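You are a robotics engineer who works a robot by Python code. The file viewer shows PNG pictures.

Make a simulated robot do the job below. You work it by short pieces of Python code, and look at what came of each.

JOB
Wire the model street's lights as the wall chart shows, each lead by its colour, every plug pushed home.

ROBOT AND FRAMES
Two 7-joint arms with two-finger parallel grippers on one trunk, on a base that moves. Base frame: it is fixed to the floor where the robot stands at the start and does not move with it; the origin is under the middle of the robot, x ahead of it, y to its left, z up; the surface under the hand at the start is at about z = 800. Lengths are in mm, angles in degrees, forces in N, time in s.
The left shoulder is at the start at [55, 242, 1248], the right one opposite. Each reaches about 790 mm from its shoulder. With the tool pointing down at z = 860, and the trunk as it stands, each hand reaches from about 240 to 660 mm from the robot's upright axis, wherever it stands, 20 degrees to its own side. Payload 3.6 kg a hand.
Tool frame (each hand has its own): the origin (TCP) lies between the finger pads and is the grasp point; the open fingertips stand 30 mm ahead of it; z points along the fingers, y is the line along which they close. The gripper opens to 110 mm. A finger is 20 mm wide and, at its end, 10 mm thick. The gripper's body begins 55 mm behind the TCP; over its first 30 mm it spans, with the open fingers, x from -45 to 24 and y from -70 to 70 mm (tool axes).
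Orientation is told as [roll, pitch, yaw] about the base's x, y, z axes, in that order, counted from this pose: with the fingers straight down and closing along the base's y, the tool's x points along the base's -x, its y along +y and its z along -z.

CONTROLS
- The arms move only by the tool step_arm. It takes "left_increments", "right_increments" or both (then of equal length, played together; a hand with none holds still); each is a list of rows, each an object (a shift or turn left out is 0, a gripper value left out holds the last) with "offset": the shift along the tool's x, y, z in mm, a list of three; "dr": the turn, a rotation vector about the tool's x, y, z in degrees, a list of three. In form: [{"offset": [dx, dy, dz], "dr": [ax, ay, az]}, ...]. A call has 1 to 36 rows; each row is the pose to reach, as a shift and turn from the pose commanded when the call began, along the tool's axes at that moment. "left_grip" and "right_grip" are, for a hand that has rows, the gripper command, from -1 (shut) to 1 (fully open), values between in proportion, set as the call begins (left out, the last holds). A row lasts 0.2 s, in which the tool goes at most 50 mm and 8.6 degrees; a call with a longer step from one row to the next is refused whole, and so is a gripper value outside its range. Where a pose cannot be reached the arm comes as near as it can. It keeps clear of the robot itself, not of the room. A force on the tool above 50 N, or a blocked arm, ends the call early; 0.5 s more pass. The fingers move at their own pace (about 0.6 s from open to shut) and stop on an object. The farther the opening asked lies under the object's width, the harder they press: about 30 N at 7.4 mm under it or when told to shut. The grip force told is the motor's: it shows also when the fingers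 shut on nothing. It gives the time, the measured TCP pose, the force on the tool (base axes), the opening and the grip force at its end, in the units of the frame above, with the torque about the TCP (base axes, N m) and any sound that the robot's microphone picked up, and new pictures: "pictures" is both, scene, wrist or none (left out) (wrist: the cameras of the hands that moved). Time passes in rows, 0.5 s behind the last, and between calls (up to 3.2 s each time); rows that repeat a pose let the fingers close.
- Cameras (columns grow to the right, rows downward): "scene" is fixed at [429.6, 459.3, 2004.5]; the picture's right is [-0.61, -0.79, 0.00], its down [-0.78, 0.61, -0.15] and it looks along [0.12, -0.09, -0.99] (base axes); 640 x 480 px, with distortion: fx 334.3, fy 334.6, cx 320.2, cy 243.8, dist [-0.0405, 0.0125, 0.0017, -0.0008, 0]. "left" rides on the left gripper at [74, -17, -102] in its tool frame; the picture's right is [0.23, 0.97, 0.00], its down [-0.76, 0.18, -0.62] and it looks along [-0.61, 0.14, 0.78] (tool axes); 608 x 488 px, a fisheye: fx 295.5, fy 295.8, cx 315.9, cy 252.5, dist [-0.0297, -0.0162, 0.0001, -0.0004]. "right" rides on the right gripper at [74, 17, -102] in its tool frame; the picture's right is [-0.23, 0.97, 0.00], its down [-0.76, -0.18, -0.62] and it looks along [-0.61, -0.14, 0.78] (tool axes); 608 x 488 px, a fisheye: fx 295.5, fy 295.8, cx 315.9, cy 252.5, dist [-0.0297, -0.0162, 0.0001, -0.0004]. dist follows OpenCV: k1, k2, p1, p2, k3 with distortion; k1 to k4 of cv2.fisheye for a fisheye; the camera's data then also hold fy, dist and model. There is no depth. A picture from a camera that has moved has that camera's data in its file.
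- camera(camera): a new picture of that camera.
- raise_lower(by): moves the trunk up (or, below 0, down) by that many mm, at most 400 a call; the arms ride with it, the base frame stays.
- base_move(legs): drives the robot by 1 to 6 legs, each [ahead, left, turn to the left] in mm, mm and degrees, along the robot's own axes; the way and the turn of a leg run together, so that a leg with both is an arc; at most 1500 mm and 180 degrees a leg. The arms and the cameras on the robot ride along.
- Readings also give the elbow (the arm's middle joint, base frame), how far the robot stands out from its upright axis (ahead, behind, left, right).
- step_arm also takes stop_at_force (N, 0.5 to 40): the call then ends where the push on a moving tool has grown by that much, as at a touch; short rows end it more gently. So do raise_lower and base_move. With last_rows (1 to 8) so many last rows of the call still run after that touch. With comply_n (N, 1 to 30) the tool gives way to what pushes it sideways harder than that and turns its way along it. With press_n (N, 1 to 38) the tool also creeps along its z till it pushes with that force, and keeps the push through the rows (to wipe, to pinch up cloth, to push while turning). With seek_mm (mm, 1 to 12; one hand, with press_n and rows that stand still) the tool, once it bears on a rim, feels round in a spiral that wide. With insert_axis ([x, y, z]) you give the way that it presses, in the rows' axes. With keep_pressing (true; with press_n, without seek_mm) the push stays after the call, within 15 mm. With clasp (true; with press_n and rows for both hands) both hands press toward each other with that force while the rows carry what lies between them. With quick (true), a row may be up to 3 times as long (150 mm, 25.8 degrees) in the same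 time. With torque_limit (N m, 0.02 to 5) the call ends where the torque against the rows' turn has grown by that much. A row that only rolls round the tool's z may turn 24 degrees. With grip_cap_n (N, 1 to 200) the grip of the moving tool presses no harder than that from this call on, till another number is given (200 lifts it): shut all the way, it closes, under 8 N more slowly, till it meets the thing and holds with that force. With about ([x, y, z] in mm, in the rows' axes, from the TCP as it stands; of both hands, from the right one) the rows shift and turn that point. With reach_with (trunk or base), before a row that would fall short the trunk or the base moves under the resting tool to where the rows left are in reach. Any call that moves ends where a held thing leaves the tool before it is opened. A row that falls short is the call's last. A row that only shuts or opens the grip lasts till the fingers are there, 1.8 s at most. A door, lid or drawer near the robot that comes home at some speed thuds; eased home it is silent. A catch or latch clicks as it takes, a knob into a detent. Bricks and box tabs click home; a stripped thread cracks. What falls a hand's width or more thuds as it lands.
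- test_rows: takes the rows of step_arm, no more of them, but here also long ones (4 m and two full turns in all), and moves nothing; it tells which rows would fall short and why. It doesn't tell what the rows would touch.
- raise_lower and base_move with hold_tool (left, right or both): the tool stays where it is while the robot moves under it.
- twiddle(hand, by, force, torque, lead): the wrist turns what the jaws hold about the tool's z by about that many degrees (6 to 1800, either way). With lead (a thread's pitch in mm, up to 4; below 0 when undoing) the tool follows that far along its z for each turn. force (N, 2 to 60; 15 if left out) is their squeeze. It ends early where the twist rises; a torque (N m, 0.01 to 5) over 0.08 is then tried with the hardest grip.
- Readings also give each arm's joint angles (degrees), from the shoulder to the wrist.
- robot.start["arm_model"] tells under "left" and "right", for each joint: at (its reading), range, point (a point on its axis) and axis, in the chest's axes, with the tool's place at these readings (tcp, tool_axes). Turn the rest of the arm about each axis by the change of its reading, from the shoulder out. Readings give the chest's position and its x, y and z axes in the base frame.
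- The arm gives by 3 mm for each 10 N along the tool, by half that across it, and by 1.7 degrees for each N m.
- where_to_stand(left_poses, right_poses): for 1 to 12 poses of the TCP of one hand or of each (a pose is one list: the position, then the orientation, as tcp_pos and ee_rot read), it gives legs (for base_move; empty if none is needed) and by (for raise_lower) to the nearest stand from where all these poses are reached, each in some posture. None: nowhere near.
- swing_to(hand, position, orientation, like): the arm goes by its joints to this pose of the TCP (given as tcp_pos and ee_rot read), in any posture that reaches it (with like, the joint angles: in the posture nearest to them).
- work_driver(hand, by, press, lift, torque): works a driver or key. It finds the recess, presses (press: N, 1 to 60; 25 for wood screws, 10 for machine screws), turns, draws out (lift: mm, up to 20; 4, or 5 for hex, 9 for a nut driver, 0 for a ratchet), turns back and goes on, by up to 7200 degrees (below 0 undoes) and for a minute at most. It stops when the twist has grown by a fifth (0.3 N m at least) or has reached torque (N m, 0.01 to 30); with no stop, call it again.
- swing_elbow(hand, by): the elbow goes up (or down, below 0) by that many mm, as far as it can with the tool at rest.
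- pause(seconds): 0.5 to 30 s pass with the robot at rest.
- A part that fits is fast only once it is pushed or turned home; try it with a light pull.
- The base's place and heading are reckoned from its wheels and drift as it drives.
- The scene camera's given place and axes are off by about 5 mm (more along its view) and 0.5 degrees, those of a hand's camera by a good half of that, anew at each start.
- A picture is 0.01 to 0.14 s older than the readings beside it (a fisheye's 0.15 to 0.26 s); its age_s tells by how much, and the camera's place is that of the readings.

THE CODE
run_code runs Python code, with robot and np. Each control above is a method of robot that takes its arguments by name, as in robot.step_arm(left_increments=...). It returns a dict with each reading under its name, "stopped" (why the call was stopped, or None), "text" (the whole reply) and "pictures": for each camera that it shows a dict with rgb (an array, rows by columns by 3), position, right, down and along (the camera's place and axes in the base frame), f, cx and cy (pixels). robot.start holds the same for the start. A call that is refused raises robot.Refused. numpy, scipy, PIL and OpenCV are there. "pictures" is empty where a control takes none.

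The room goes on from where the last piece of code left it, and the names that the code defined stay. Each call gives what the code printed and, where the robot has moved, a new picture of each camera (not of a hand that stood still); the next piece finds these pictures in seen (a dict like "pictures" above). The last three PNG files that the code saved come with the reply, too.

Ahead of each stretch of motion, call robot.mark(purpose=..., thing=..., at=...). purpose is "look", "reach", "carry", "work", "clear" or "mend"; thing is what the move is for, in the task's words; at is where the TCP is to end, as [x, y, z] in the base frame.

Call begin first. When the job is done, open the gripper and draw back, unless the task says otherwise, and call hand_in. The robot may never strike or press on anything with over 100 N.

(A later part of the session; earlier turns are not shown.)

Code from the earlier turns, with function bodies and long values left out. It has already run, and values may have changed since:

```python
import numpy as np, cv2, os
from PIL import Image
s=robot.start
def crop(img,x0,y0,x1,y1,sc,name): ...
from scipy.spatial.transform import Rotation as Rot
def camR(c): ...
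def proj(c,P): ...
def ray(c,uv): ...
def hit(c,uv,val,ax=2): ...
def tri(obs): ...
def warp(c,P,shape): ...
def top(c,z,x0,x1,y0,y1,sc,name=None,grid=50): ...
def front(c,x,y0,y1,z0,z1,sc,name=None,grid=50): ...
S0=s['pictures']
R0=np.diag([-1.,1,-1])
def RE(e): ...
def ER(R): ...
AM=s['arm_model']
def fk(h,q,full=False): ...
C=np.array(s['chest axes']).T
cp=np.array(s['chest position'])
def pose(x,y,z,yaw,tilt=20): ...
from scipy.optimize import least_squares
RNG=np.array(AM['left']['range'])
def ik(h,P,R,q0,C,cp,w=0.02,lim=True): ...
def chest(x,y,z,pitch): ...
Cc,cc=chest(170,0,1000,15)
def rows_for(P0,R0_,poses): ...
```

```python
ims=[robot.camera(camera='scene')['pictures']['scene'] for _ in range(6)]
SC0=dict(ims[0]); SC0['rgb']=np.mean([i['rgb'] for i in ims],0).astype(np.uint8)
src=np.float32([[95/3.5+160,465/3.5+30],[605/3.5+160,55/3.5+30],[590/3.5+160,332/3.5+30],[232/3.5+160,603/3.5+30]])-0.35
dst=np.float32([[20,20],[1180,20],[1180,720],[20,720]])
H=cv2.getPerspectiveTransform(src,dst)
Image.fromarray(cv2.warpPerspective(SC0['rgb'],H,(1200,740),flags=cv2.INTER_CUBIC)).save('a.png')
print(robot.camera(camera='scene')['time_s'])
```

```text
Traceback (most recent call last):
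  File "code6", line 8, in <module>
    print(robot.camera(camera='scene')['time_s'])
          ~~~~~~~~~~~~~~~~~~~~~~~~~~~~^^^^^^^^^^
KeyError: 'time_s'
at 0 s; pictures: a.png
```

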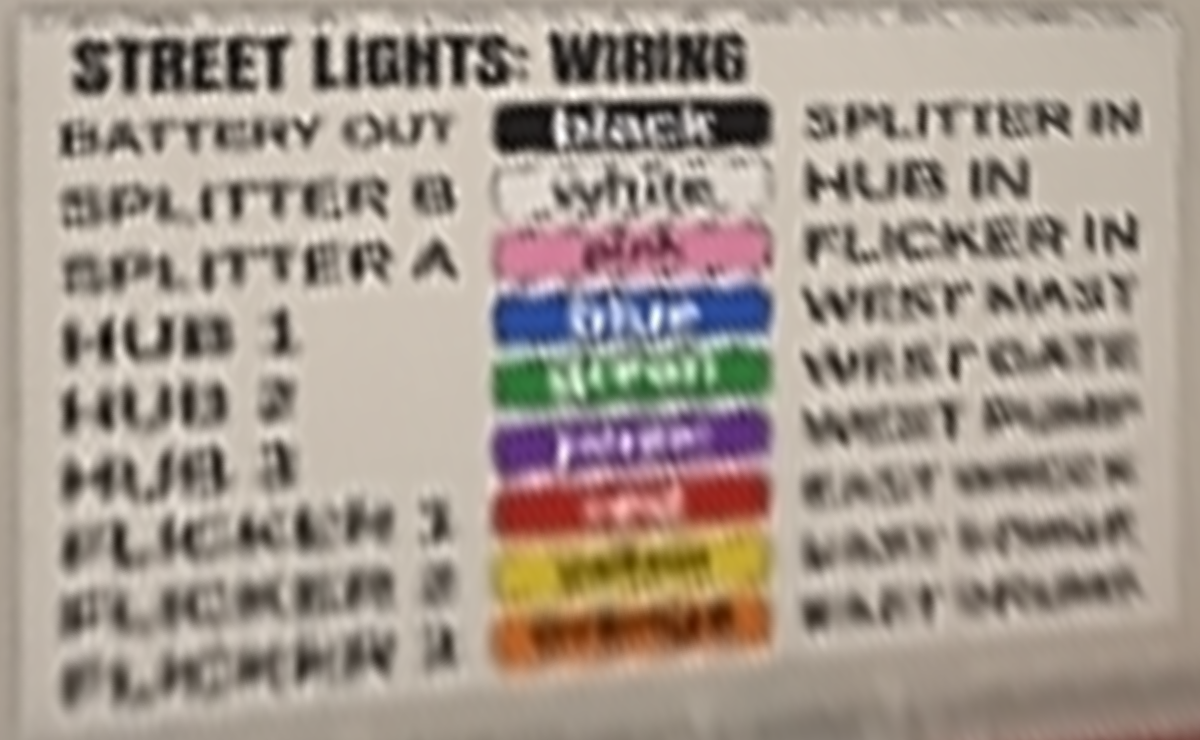

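```python
ST=dict(s)
def upd(r,show=True):
    for k,v in r.items():
        if k not in('pictures',): ST[k]=v
    if show: brief(r)
    return r
def brief(r=None):
    o=f"t={ST['time_s']} stop={ST['stopped']}"
    for h in('left','right'):
        o+=f"\n {h[0]}: p={ST[h+'_tcp_pos']} r={ST[h+'_ee_rot']} F={ST[h+'_contact_force']} w={ST[h+'_width']} g={ST[h+'_gripper_force']} q={[int(v) for v in ST[h+'_joint angles']]}"
    print(o)
def cur(h): return np.array(ST[h+'_tcp_pos'],float),RE(ST[h+'_ee_rot'])
def curchest(): return np.array(ST['chest axes']).T,np.array(ST['chest position'])
C,cp=curchest()
q,e,el=ik('left',[420,290,1160],RE([0,-20,45]),np.array([110,40,-90,110,-130,125,-110.]),C,cp)
print(np.round(q),e,el)
robot.mark(purpose='reach',thing='red lead',at=[420,290,1160])
r=upd(robot.swing_to(hand='left',position=[420,290,1160],orientation=[0,-20,45],like=[float(v) for v in q]))
print(r['text'])
```

```text
[ 116.   59.  -95.  125. -138.  126. -116.] 0.0033704201325413952 [ 229.68039005  493.49957832 1310.28930093]
t=6.4 stop=None
 l: p=[420.7, 289.7, 1159.8] r=[0.2, -20.1, 45.0] F=[0.2, 0.4, -0.1] w=109.7 g=0.1 q=[117, 58, -97, 124, -136, 124, -115]
 r: p=[411.4, 14.4, 1108.4] r=[0.0, -0.1, 0.0] F=[-0.7, -0.9, -0.4] w=110.1 g=0.0 q=[111, 10, -98, 96, -106, 100, -126]
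time_s: 6.4
left_tcp_pos: [420.7, 289.7, 1159.8]
left_ee_rot: [0.2, -20.1, 45.0]
left_contact_force: [0.2, 0.4, -0.1]
left_ft_torque: [0.03, -0.01, 0.02]
left_width: 109.7
left_gripper_force: 0.1
left_joint angles: [117.9, 58.6, -97.2, 124.4, -136.6, 124.8, -115.5]
left_elbow: [230.5, 494.1, 1314.5]
right_tcp_pos: [411.4, 14.4, 1108.4]
right_ee_rot: [0.0, -0.1, 0.0]
right_contact_force: [-0.7, -0.9, -0.4]
right_ft_torque: [-0.04, 0.01, -0.03]
right_width: 110.1
right_gripper_force: 0.0
right_joint angles: [111.3, 10.1, -98.0, 96.8, -106.1, 100.1, -126.1]
right_elbow: [357.8, -265.1, 1324.9]
trunk travel left (down, up): [-363.0, 400.0]
robot x, y, heading: [-6.6, -2.0, -0.0]
stands out: [480.0, 271.0, 558.0, 323.0]
chest position: [37.4, 0.1, 1246.7]
chest axes: [[0.9951, 0.0, -0.0987], [0.0, 1.0, -0.0002], [0.0987, 0.0002, 0.9951]]
at 6 s; pictures: scene, left
```

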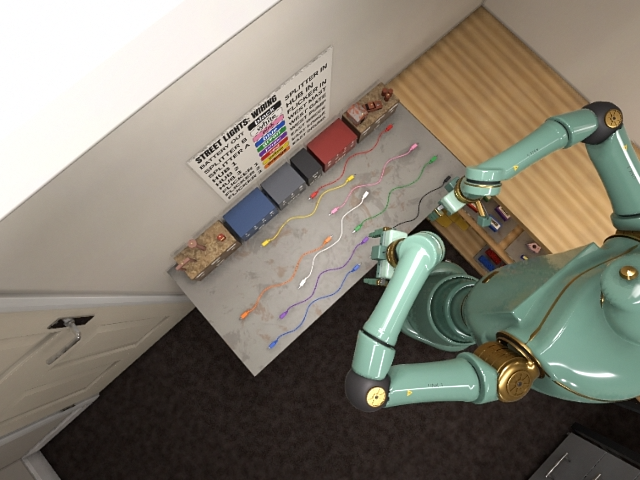

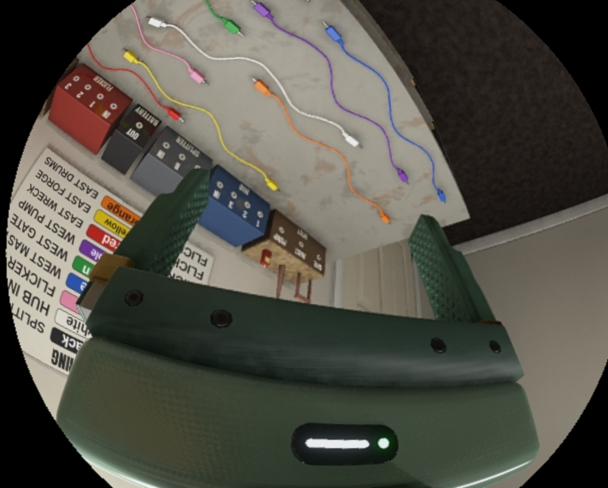

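```python
L1=seen['left']
def virt(c,target,fov=30,size=(900,700),name=None,up=(0,0,1)):
    z=np.array(target,float)-c['position']; z/=np.linalg.norm(z)
    x=np.cross(z,up); x/=np.linalg.norm(x); y=np.cross(z,x)
    f=size[0]/2/np.tan(np.radians(fov/2))
    U,V=np.meshgrid(np.arange(size[0])-size[0]/2,np.arange(size[1])-size[1]/2)
    P=c['position']+U[...,None]*x+V[...,None]*y+f*z
    im=warp(c,P,U.shape)
    if name: Image.fromarray(im).save(name)
    return im
virt(L1,[800,300,900],85,(1400,800),'a.png')
```

```text
at 6 s; pictures: a.png
```

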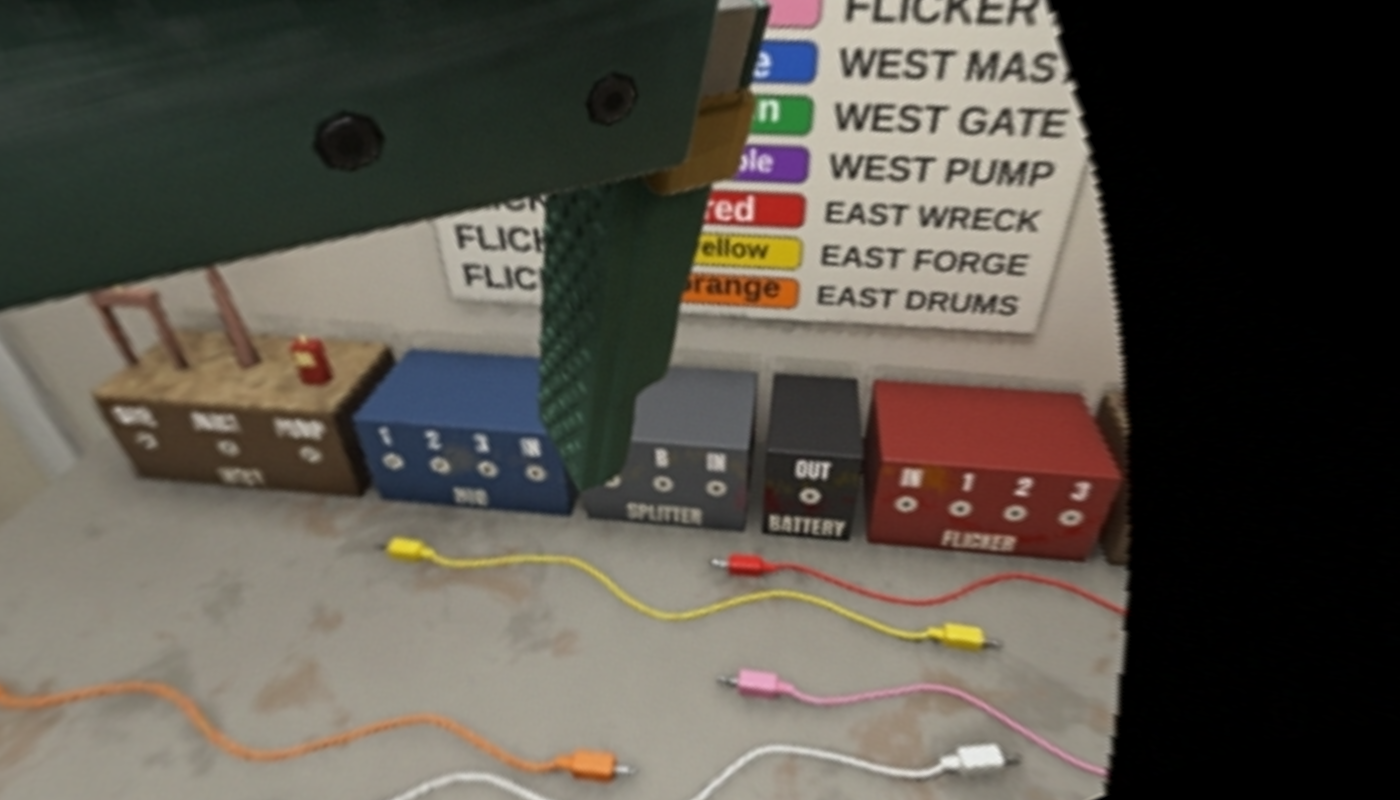

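```python
AL=4.7
def TR(al=None):
    return Rot.from_euler('z',AL if al is None else al,degrees=True).as_matrix()
def face(c,u,v0,v1,z0,z1,sc,name=None,grid=20,al=None):
    zs=np.arange(z1,z0,-1/sc); vs=np.arange(v1,v0,-1/sc)
    Z,V=np.meshgrid(zs,vs,indexing='ij'); P=np.stack([np.full_like(Z,u),V,Z],-1)@TR(al).T
    im=warp(c,P,Z.shape).copy()
    if grid:
        ov=im.copy()
        for z in np.arange(np.ceil(z0/grid)*grid,z1,grid):
            r=int(round((z1-z)*sc)); cv2.line(ov,(0,r),(im.shape[1],r),(0,255,255),1)
            for I in (im,ov): cv2.putText(I,str(int(z)),(2,r-2),0,0.4,(255,255,0),1)
        for y in np.arange(np.ceil(v0/grid)*grid,v1,grid):
            r=int(round((v1-y)*sc)); cv2.line(ov,(r,0),(r,im.shape[0]),(0,255,255),1)
            for I in (im,ov): cv2.putText(I,str(int(y)),(r+2,12),0,0.4,(255,255,0),1)
        im=cv2.addWeighted(im,0.78,ov,0.22,0)
    if name: Image.fromarray(im).save(name)
    return im
ims=[face(c,791,-320,740,780,930,1.7,grid=20) for c in (L1,S0['right'],S0['left'],SC0)]
Image.fromarray(np.vstack(ims)).save('a.png')
```

```text
at 6 s; pictures: a.png
```

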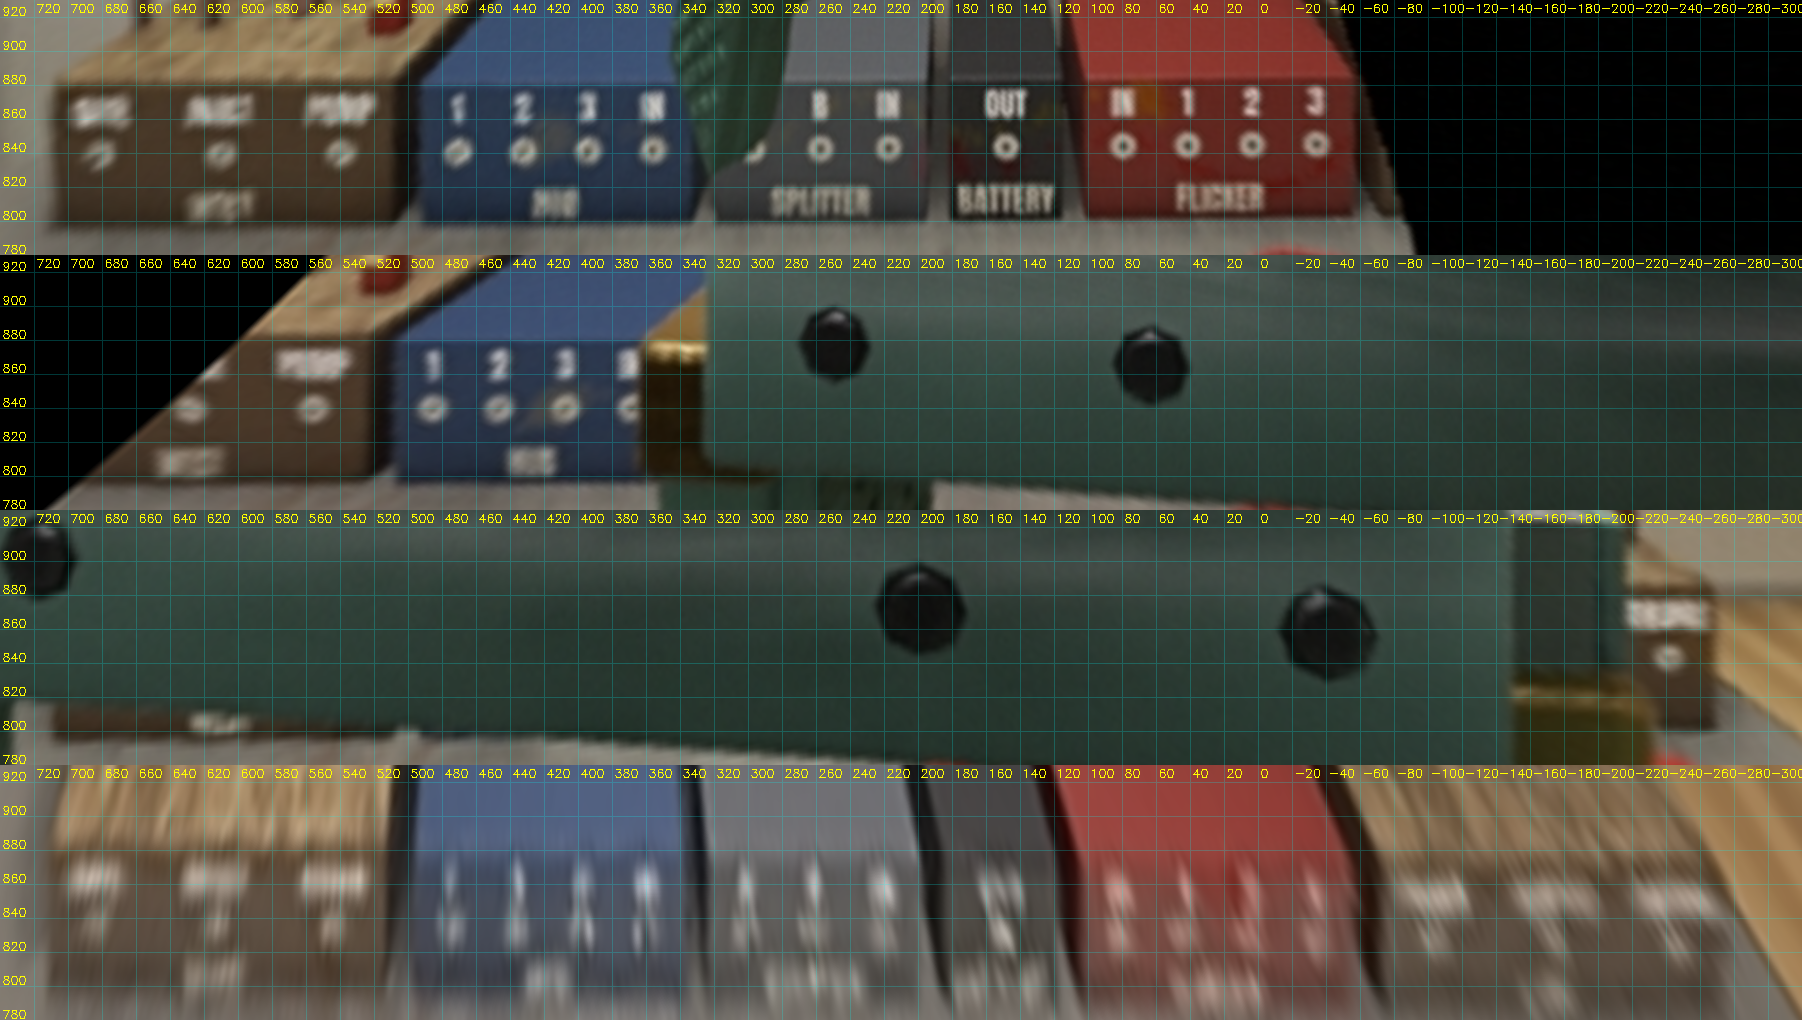

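```python
def toolcam(c,h,P=None,R=None):
    if P is None: P,R=cur(h)
    d=dict(c); d['position']=R.T@(c['position']-P)
    for k in('right','down','along'): d[k]=R.T@c[k]
    return d
tc=toolcam(L1,'left'); print(tc['position'],tc['right'],tc['down'],tc['along'])
for nm,uv in dict(railL=(113,268),railR=(500,326),railmid=(310,303)).items():
    print(nm,[np.round(hit(tc,uv,z,2)[0],1) for z in(-55,-60)],np.round(hit(tc,uv,24,0)[0],1))
for nm,uv,y in [('tipL',(209,170),-55),('tipL2',(209,199),-55),('tipR',(423,215),55),('tipR2',(409,244),55)]:
    print(nm,np.round(hit(tc,uv,y,1)[0],1))
crop(L1['rgb'],40,140,570,420,3,'a.png')
top(SC0,883,740,940,-280,60,4,'b.png',grid=20)
```

```text
[  73.9170908   -16.18972504 -102.17928602] [0.22622773 0.97403977 0.00164798] [-0.76080353  0.17775486 -0.62428598] [-0.60843535  0.13989725  0.78123976]
railL [array([ 19.8, -58.9, -55. ]), array([ 25.6, -54.4, -60. ])] [ 24.  -55.6 -58.6]
railR [array([ 21. ,  57.5, -55. ]), array([ 26.6,  49.7, -60. ])] [ 24.   53.4 -57.7]
railmid [array([ 21.8,  -5.6, -55. ]), array([ 27.3,  -6.7, -60. ])] [ 24.   -6.1 -57. ]
tipL [ 12.7 -55.   24.9]
tipL2 [ -5.1 -55.   27.5]
tipR [12.9 55.  23.7]
tipR2 [-6.4 55.  23.5]
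at 6 s; pictures: a.png, b.png
```

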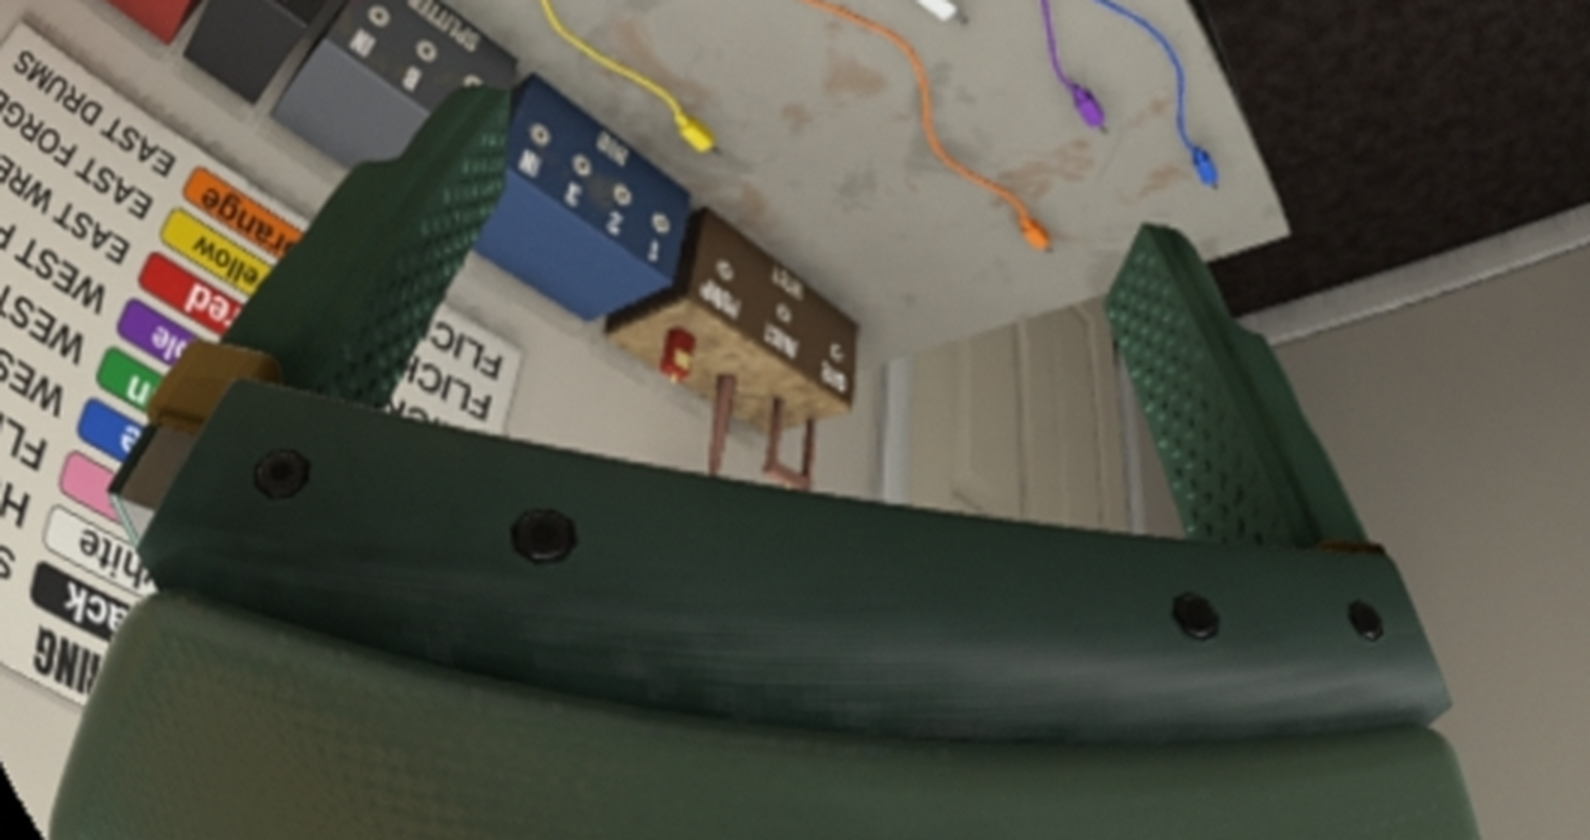

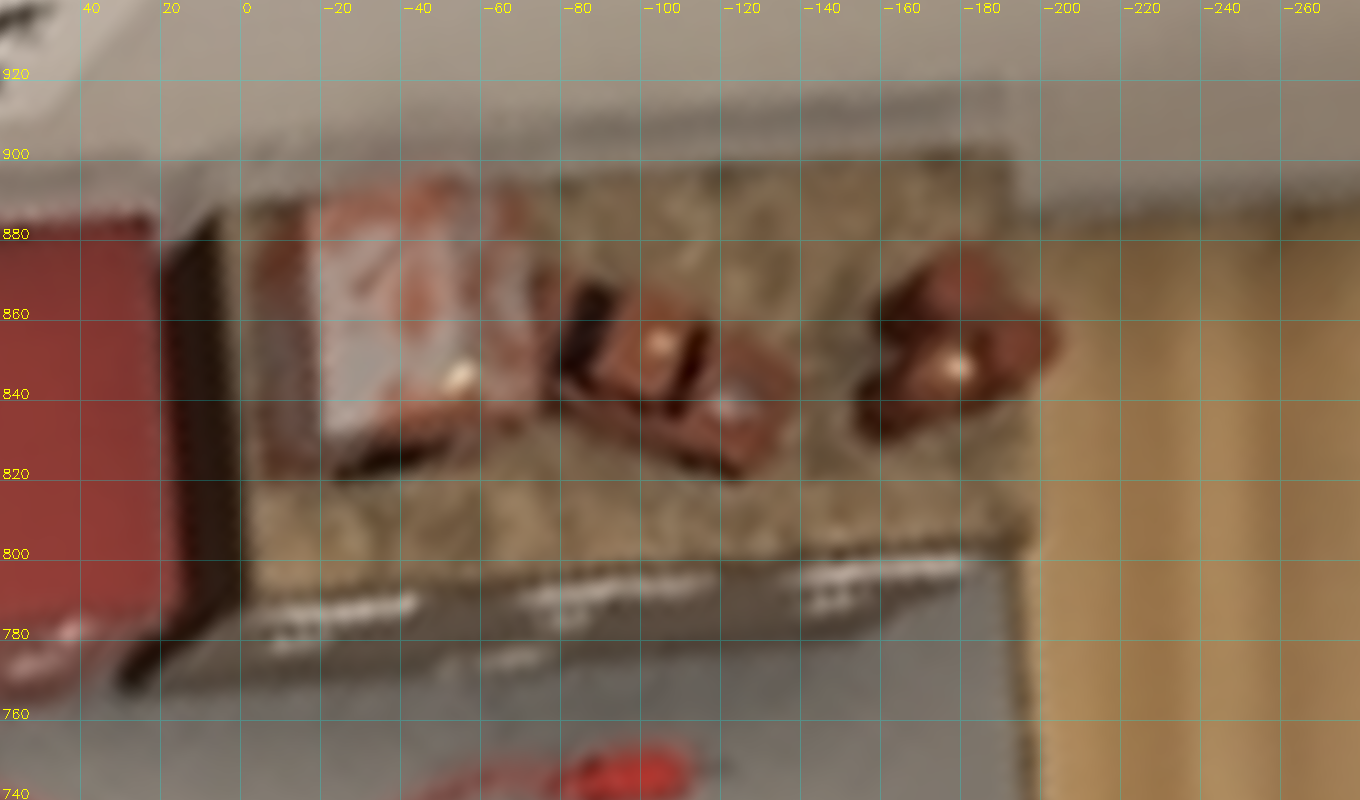

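```python
LOG=[]
def snap(h,tag=''):
    c=robot.camera(camera=h)['pictures'][h]
    c['P'],c['R']=cur(h); c['hand']=h; c['stand']=STAND; c['tag']=tag; LOG.append(c); return c
STAND=0
c=dict(S0['left']); c.update(P=np.array(s['left_tcp_pos']),R=RE(s['left_ee_rot']),hand='left',stand=0,tag='start'); LOG.append(c)
c=dict(S0['right']); c.update(P=np.array(s['right_tcp_pos']),R=RE(s['right_ee_rot']),hand='right',stand=0,tag='start'); LOG.append(c)
snap('left','L1')
robot.mark(purpose='reach',thing='red lead',at=[480,340,940])
r=upd(robot.base_move(legs=[[90,19,4.7]])); STAND=1
print(ST['robot x, y, heading'])
snap('left'); snap('right')
r=upd(robot.raise_lower(by=-210))
print(r['text'])
snap('left'); snap('right');
```

```text
t=8.4 stop=None
 l: p=[486.4, 346.3, 1160.2] r=[0.1, -20.1, 49.7] F=[0.5, -0.2, 0.9] w=109.7 g=0.1 q=[117, 58, -97, 124, -136, 124, -115]
 r: p=[501.0, 72.2, 1109.3] r=[0.0, 0.2, 4.8] F=[0.2, 0.2, -0.4] w=110.1 g=0.1 q=[111, 10, -98, 96, -106, 100, -126]
[88.4, 19.8, 4.7]
t=11.7 stop=None
 l: p=[485.9, 347.4, 950.0] r=[0.3, -20.4, 49.6] F=[0.2, 0.2, -0.1] w=109.7 g=0.0 q=[132, 65, -94, 139, -134, 131, -110]
 r: p=[501.1, 71.9, 899.2] r=[-0.1, 0.1, 4.7] F=[-0.3, 0.0, 0.3] w=110.1 g=0.0 q=[127, 10, -97, 111, -102, 94, -110]
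time_s: 11.7
left_tcp_pos: [485.9, 347.4, 950.0]
left_ee_rot: [0.3, -20.4, 49.6]
left_contact_force: [0.2, 0.2, -0.1]
left_ft_torque: [-0.03, 0.01, -0.01]
left_width: 109.7
left_gripper_force: 0.0
left_joint angles: [132.8, 65.2, -94.1, 139.8, -134.8, 131.0, -110.6]
left_elbow: [319.6, 555.8, 1098.2]
right_tcp_pos: [501.1, 71.9, 899.2]
right_ee_rot: [-0.1, 0.1, 4.7]
right_contact_force: [-0.3, 0.0, 0.3]
right_ft_torque: [-0.02, 0.01, -0.01]
right_width: 110.1
right_gripper_force: 0.0
right_joint angles: [127.6, 10.5, -97.9, 111.8, -102.0, 94.9, -110.1]
right_elbow: [536.5, -210.1, 1134.5]
trunk travel left (down, up): [-151.0, 612.0]
robot x, y, heading: [88.2, 19.7, 4.7]
stands out: [494.0, 300.0, 575.0, 330.0]
chest position: [201.1, 31.5, 1041.0]
chest axes: [[0.9479, 0.0789, -0.3086], [-0.083, 0.9965, -0.0001], [0.3075, 0.0257, 0.9512]]
at 12 s; pictures: scene, right, left
```

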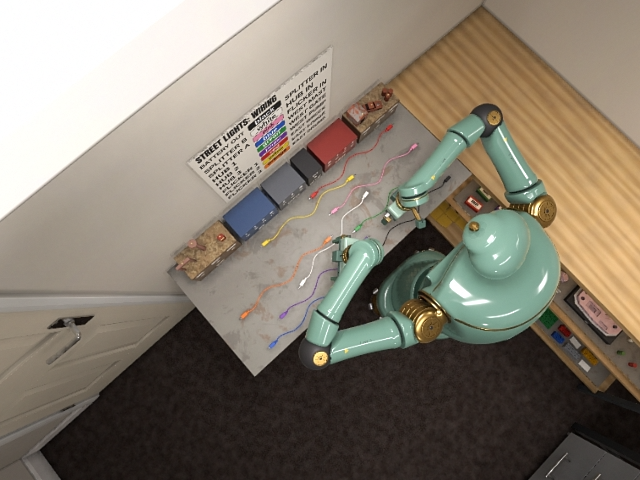

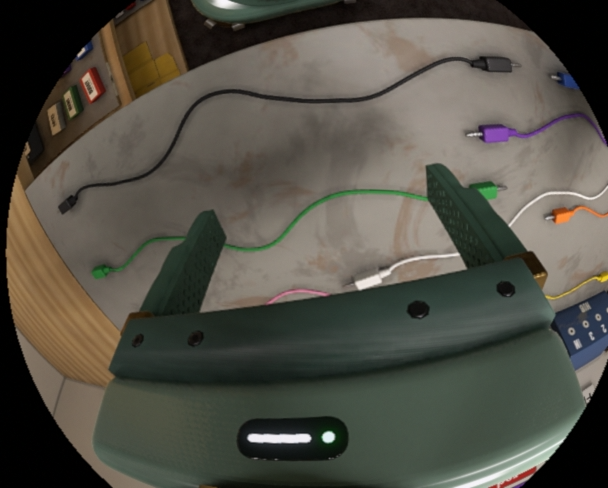

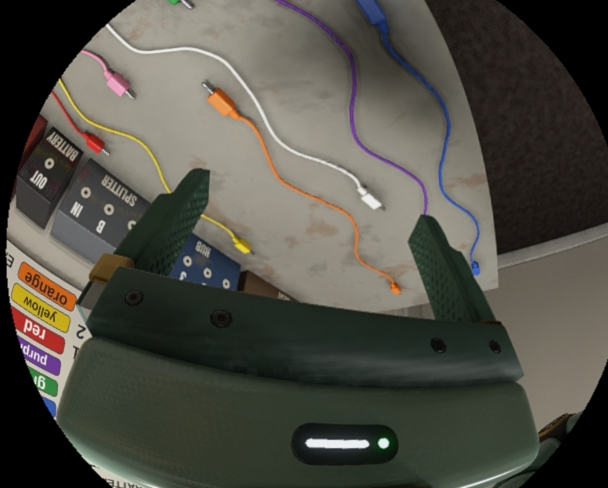

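```python
def W(p): return TR()@np.array(p,float)      # table frame -> base frame
def Tb(p): return (np.array(p,float))@TR()   # base -> table frame
def RT(yaw,tilt=20,lean=0):
    return TR()@Rot.from_euler('z',yaw,degrees=True).as_matrix()@Rot.from_euler('x',lean,degrees=True).as_matrix()@Rot.from_euler('y',-tilt,degrees=True).as_matrix()@R0
def ttop(c,z,u0,u1,v0,v1,sc,name=None,grid=50):
    d=dict(c); d['position']=Tb(c['position'])
    for k in('right','down','along'): d[k]=Tb(c[k])
    return top(d,z,u0,u1,v0,v1,sc,name,grid)
cR=LOG[-1]; cL=LOG[-2]
ttop(cR,806,420,580,120,280,7,'a.png',10)
ttop(cL,806,560,800,140,320,5,'b.png',10)
```

```text
at 12 s; pictures: a.png, b.png
```

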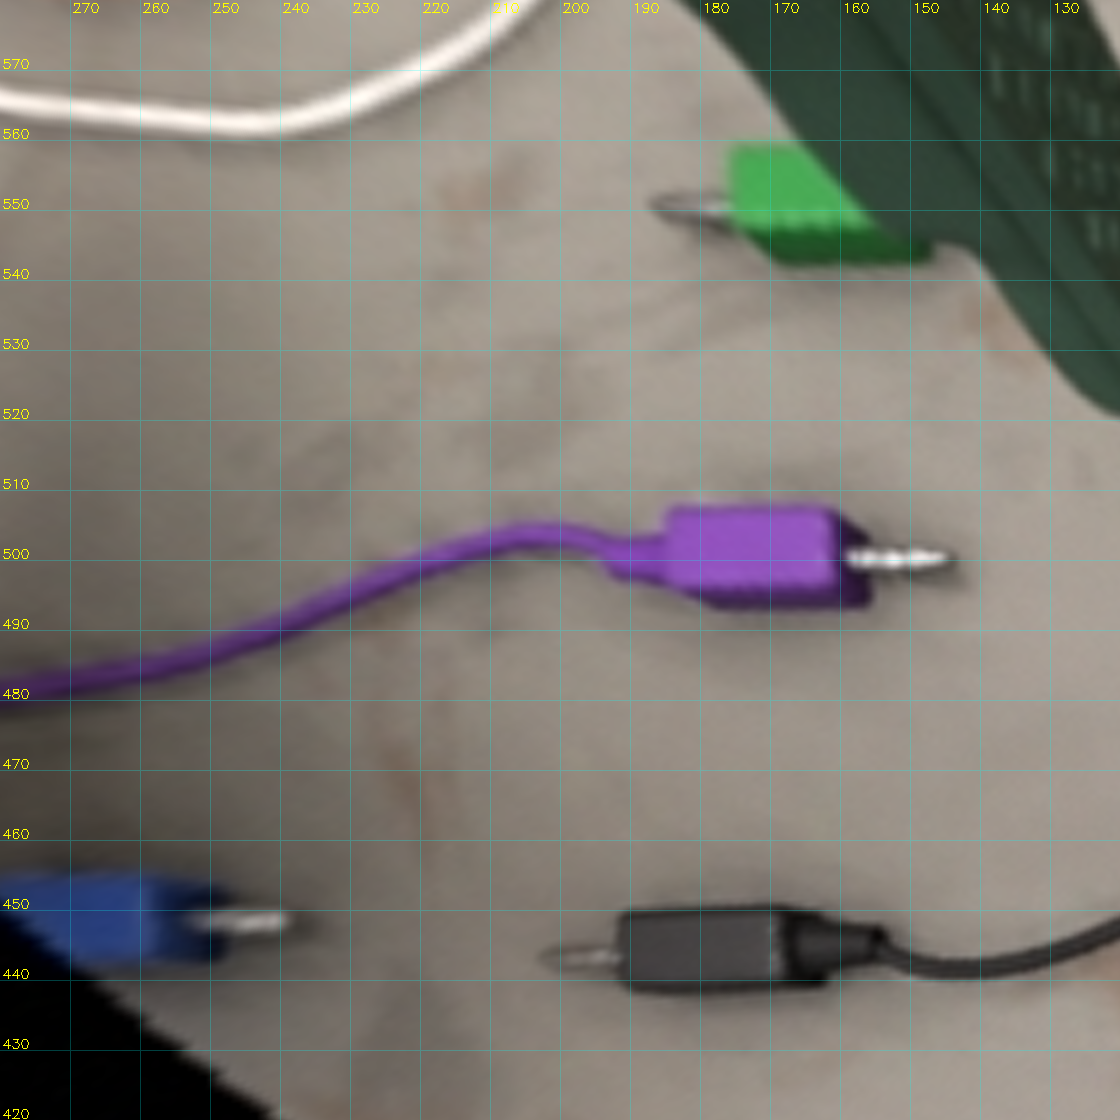

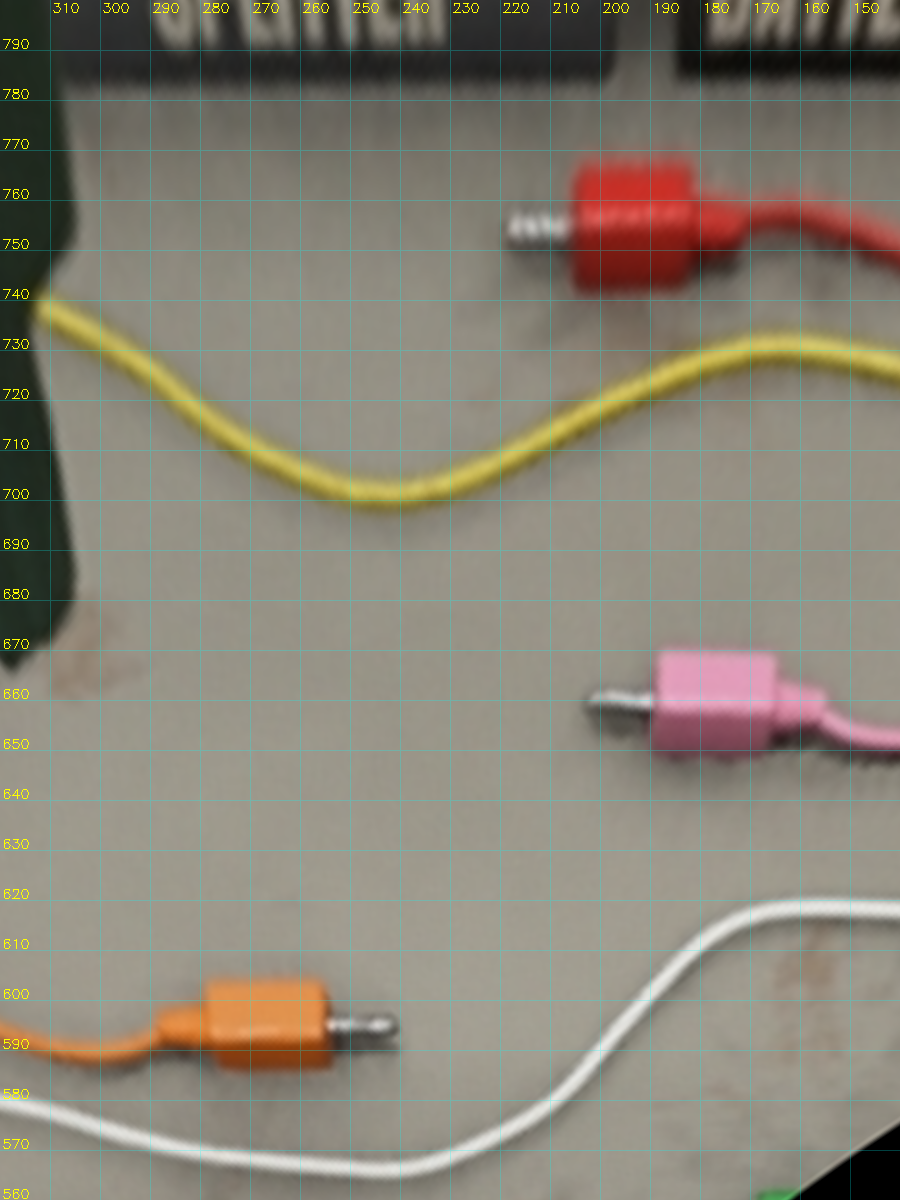

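```python
from scipy.spatial.transform import Slerp
from scipy.ndimage import gaussian_filter1d
def G(mm): return float(np.clip(-1+2*mm/110,-1,1))
def dense(P0,R0_,wps,M=400,smooth=True):
    Ps=[P0]+[W(p) for p,_ in wps]; Rs=[R0_]+[r for _,r in wps]
    seg=[max(np.linalg.norm(Ps[i+1]-Ps[i])/50,np.degrees(Rot.from_matrix(Rs[i].T@Rs[i+1]).magnitude())/8.6,1e-4) for i in range(len(wps))]
    return np.array(Ps),Rs,np.array(seg)
def plan(paths,speed=0.8,rnd=0.06,nmin=2):
    D={h:dense(*cur(h),w) for h,w in paths.items()}
    same=len({len(d[2]) for d in D.values()})==1
    if same: sg=np.max([d[2] for d in D.values()],0)
    M=400; tt=np.linspace(0,1,M); tr={}; tot=0
    for h,(Ps,Rs,seg) in D.items():
        g=sg if same else seg
        k=np.r_[0,np.cumsum(g)]; tot=max(tot,k[-1]); k=k/k[-1]
        P=np.stack([np.interp(tt,k,Ps[:,i]) for i in range(3)],1)
        rv=(Rot.from_matrix(Rs[0]).inv()*Slerp(k,Rot.from_matrix(Rs))(tt)).as_rotvec()
        X=np.c_[P,rv]
        if rnd and len(seg)>1:
            Xp=np.r_[2*X[0]-X[:0:-1],X,2*X[-1]-X[-2::-1]]
            X=gaussian_filter1d(Xp,rnd*M*0.5,axis=0)[M-1:2*M-1]
        tr[h]=X
    n=max(nmin,int(np.ceil(tot/speed))+1)
    w=np.ones(n); 
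    if n>=3: w[0]=0.55; w[-1]=0.45
    sN=np.cumsum(w)/w.sum()
    out={}
    for h,X in tr.items():
        P0,R0_=cur(h)
        Y=np.stack([np.interp(sN,tt,X[:,i]) for i in range(6)],1)
        out[h+'_increments']=[{'offset':[float(v) for v in R0_.T@(y[:3]-P0)],'dr':[float(v) for v in np.degrees(y[3:])]} for y in Y]
    return out
def go(left=None,right=None,lg=None,rg=None,speed=0.8,test=True,rnd=0.06,show=True,nmin=2,hold=0,**kw):
    paths={h:w for h,w in(('left',left),('right',right)) if w}
    a=plan(paths,speed,rnd,nmin)
    for k in a: a[k]+= [a[k][-1]]*hold
    if test:
        t=robot.test_rows(**a)['text']
        if 'every row is in reach' not in t: raise RuntimeError(t)
    if lg is not None: a['left_grip']=G(lg)
    if rg is not None: a['right_grip']=G(rg)
    r=upd(robot.step_arm(**a,**kw),show)
    return r
def mark(purpose,thing,p): robot.mark(purpose=purpose,thing=thing,at=[float(v) for v in np.round(W(p))])
for h in('left','right'): print(Tb(cur(h)[0]))
print(robot.test_rows(**plan(dict(left=[([660,235,925],RT(62,18)),([745,190,895],RT(90,10,-8)),([750,185,833],RT(90,10,-8))],right=[([660,-100,925],RT(-35,20)),([745,-190,895],RT(-90,10,8)),([750,-185,833],RT(-90,10,8))])))['text'])
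mark('reach','red lead',[750,187,833])
go(left=[([660,235,925],RT(62,18))],right=[([660,-100,925],RT(-35,20))],lg=30,rg=30)
snap('left'); snap('right');
```

```text
[512.73154415 306.41790684 950.        ]
[505.30637331  30.59884144 899.2       ]
every row is in reach
t=14.2 stop=None
 l: p=[639.3, 286.9, 924.8] r=[-0.2, -17.4, 66.6] F=[-0.3, 0.2, -0.8] w=30.1 g=0.1 q=[122, 38, -95, 102, -137, 125, -100]
 r: p=[663.4, -43.5, 923.9] r=[-0.1, -19.8, -30.2] F=[-0.8, 0.0, 0.1] w=30.0 g=0.1 q=[135, 22, -111, 102, -115, 98, -99]
at 14 s; pictures: scene, right, left
```

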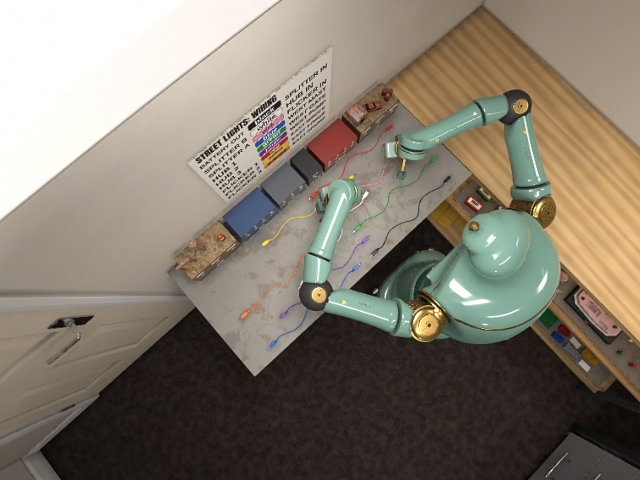

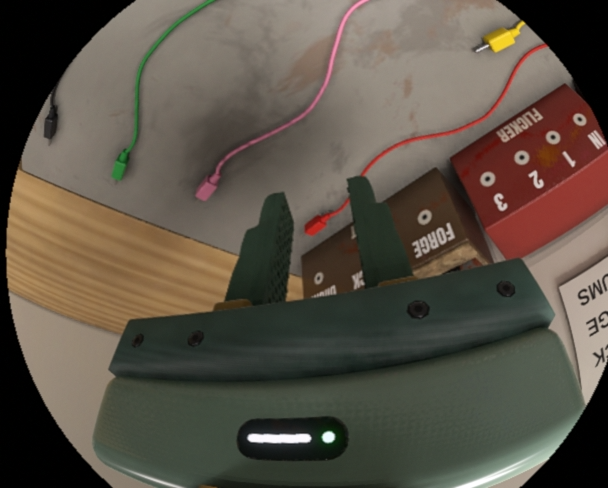

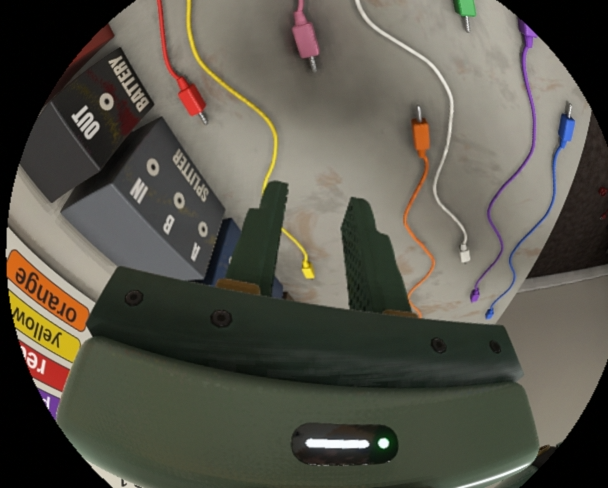

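```python
go(left=[([742,185,885],RT(90,10,-8))],right=[([744,-185,885],RT(-90,10,8))])
cL=snap('left'); cR=snap('right')
a=ttop(cL,806,700,810,130,260,6,None,10); b=ttop(cR,806,700,810,-260,-130,6,None,10)
Image.fromarray(np.hstack([a,b])).save('a.png')
```

```text
t=17.2 stop=None
 l: p=[723.6, 245.5, 883.4] r=[-8.1, -10.2, 96.2] F=[-0.4, 0.3, -0.7] w=30.1 g=0.2 q=[111, 25, -88, 77, -140, 119, -78]
 r: p=[757.8, -125.2, 885.5] r=[8.2, -10.0, -86.7] F=[-0.1, 0.4, -0.3] w=30.0 g=0.0 q=[125, 27, -111, 79, -115, 99, -70]
at 17 s; pictures: scene, right, left, a.png
```

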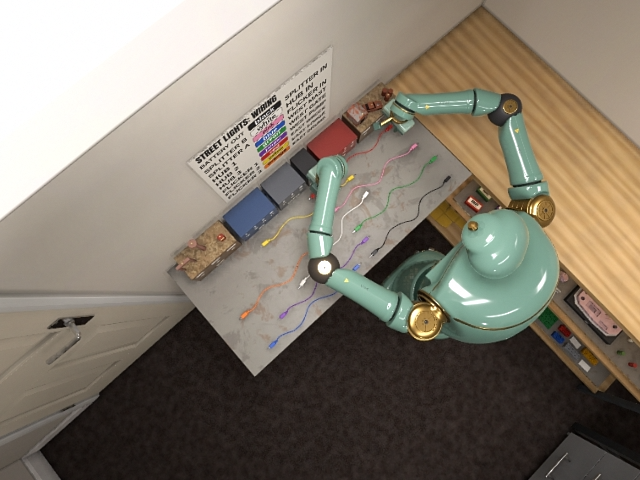

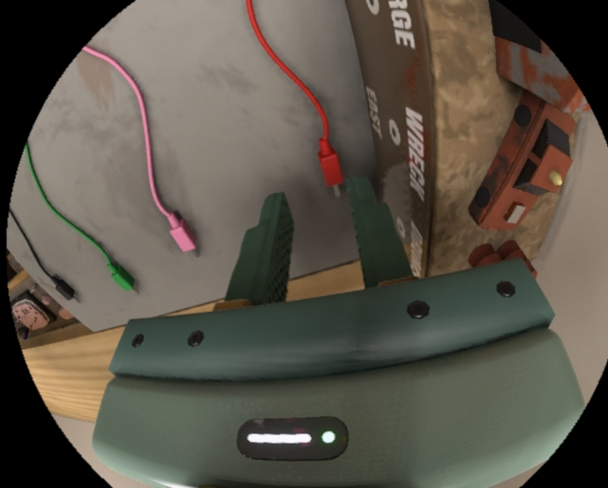

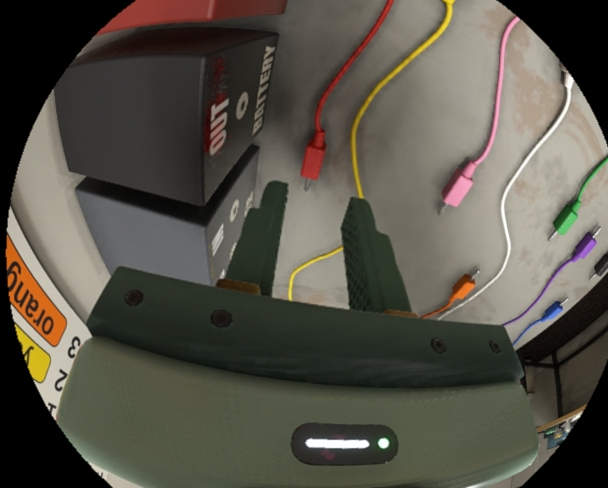

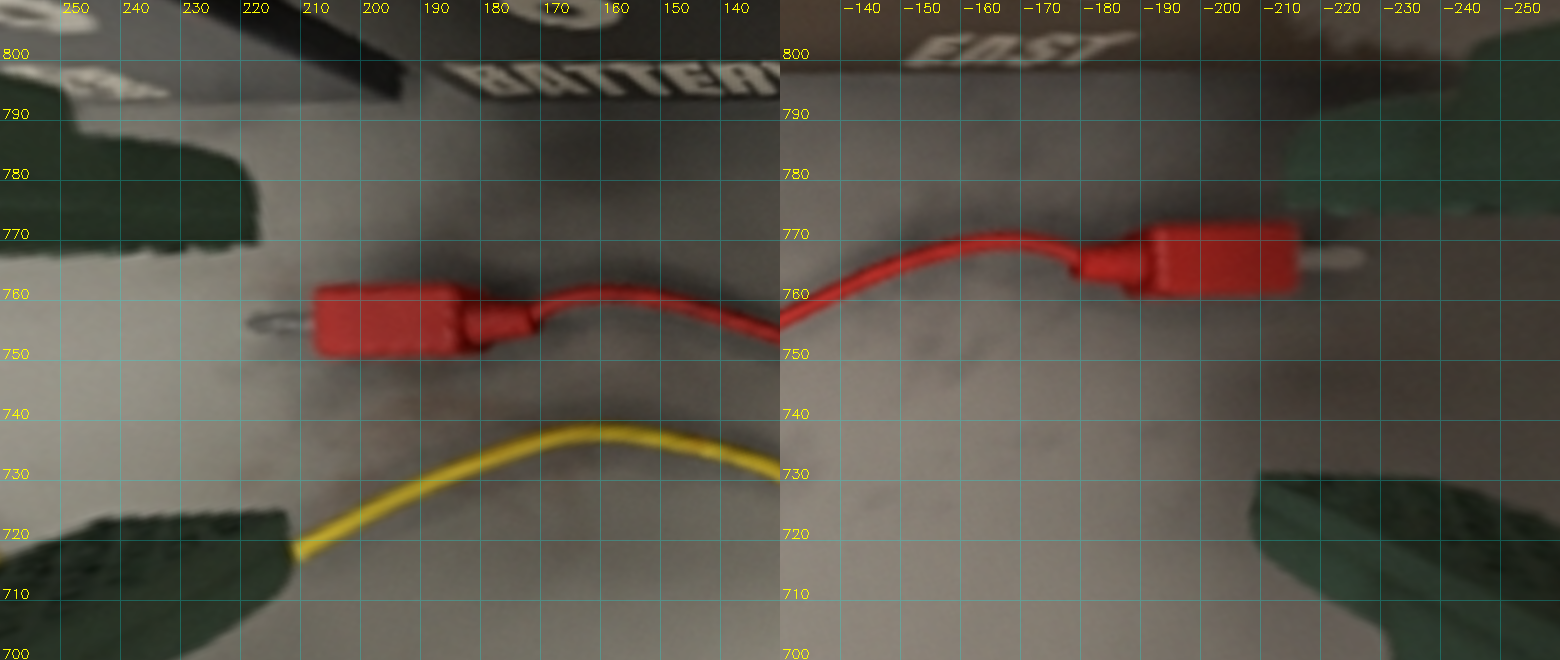

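```python
for c in LOG:
    t=toolcam(c,c['hand'],c['P'],c['R'])
    print(c['hand'],c['stand'],np.round(t['position'],2),np.round(t['right'],4),np.round(t['along'],4))
ims=[face(c,794,-280,520,795,890,2.2,grid=0) for c in LOG if c['stand']==1]
Image.fromarray(np.vstack(ims)).save('a.png')
```

```text
left 0 [  73.13  -17.07 -102.2 ] [0.2256 0.9742 0.001 ] [-0.6069  0.1397  0.7824]
right 0 [  72.52   18.7  -103.23] [-0.2267  0.9739  0.0016] [-0.6047 -0.1421  0.7837]
left 0 [  73.92  -16.19 -102.18] [0.2262 0.974  0.0016] [-0.6084  0.1399  0.7812]
left 1 [ 73.03 -17.47 -99.91] [ 0.2274  0.9738 -0.0011] [-0.6075  0.1428  0.7814]
right 1 [  73.99   18.13 -100.74] [-2.276e-01  9.737e-01 -4.000e-04] [-0.609  -0.1419  0.7804]
left 1 [  73.1   -17.47 -102.39] [ 0.228   0.9737 -0.0018] [-0.6047  0.1429  0.7834]
right 1 [  74.59   17.38 -102.4 ] [-0.2281  0.9736 -0.0013] [-0.6072 -0.1413  0.7818]
left 1 [  73.34  -16.89 -100.89] [2.289e-01 9.734e-01 9.000e-04] [-0.6086  0.1424  0.7805]
right 1 [  71.86   17.77 -103.17] [-0.2285  0.9736 -0.0022] [-0.6075 -0.1408  0.7817]
left 1 [  72.67  -17.74 -102.64] [2.269e-01 9.740e-01 1.000e-04] [-0.6051  0.1409  0.7836]
right 1 [  74.34   17.5  -102.13] [-0.2273  0.9739 -0.001 ] [-0.6052 -0.1405  0.7835]
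at 17 s; pictures: a.png
```

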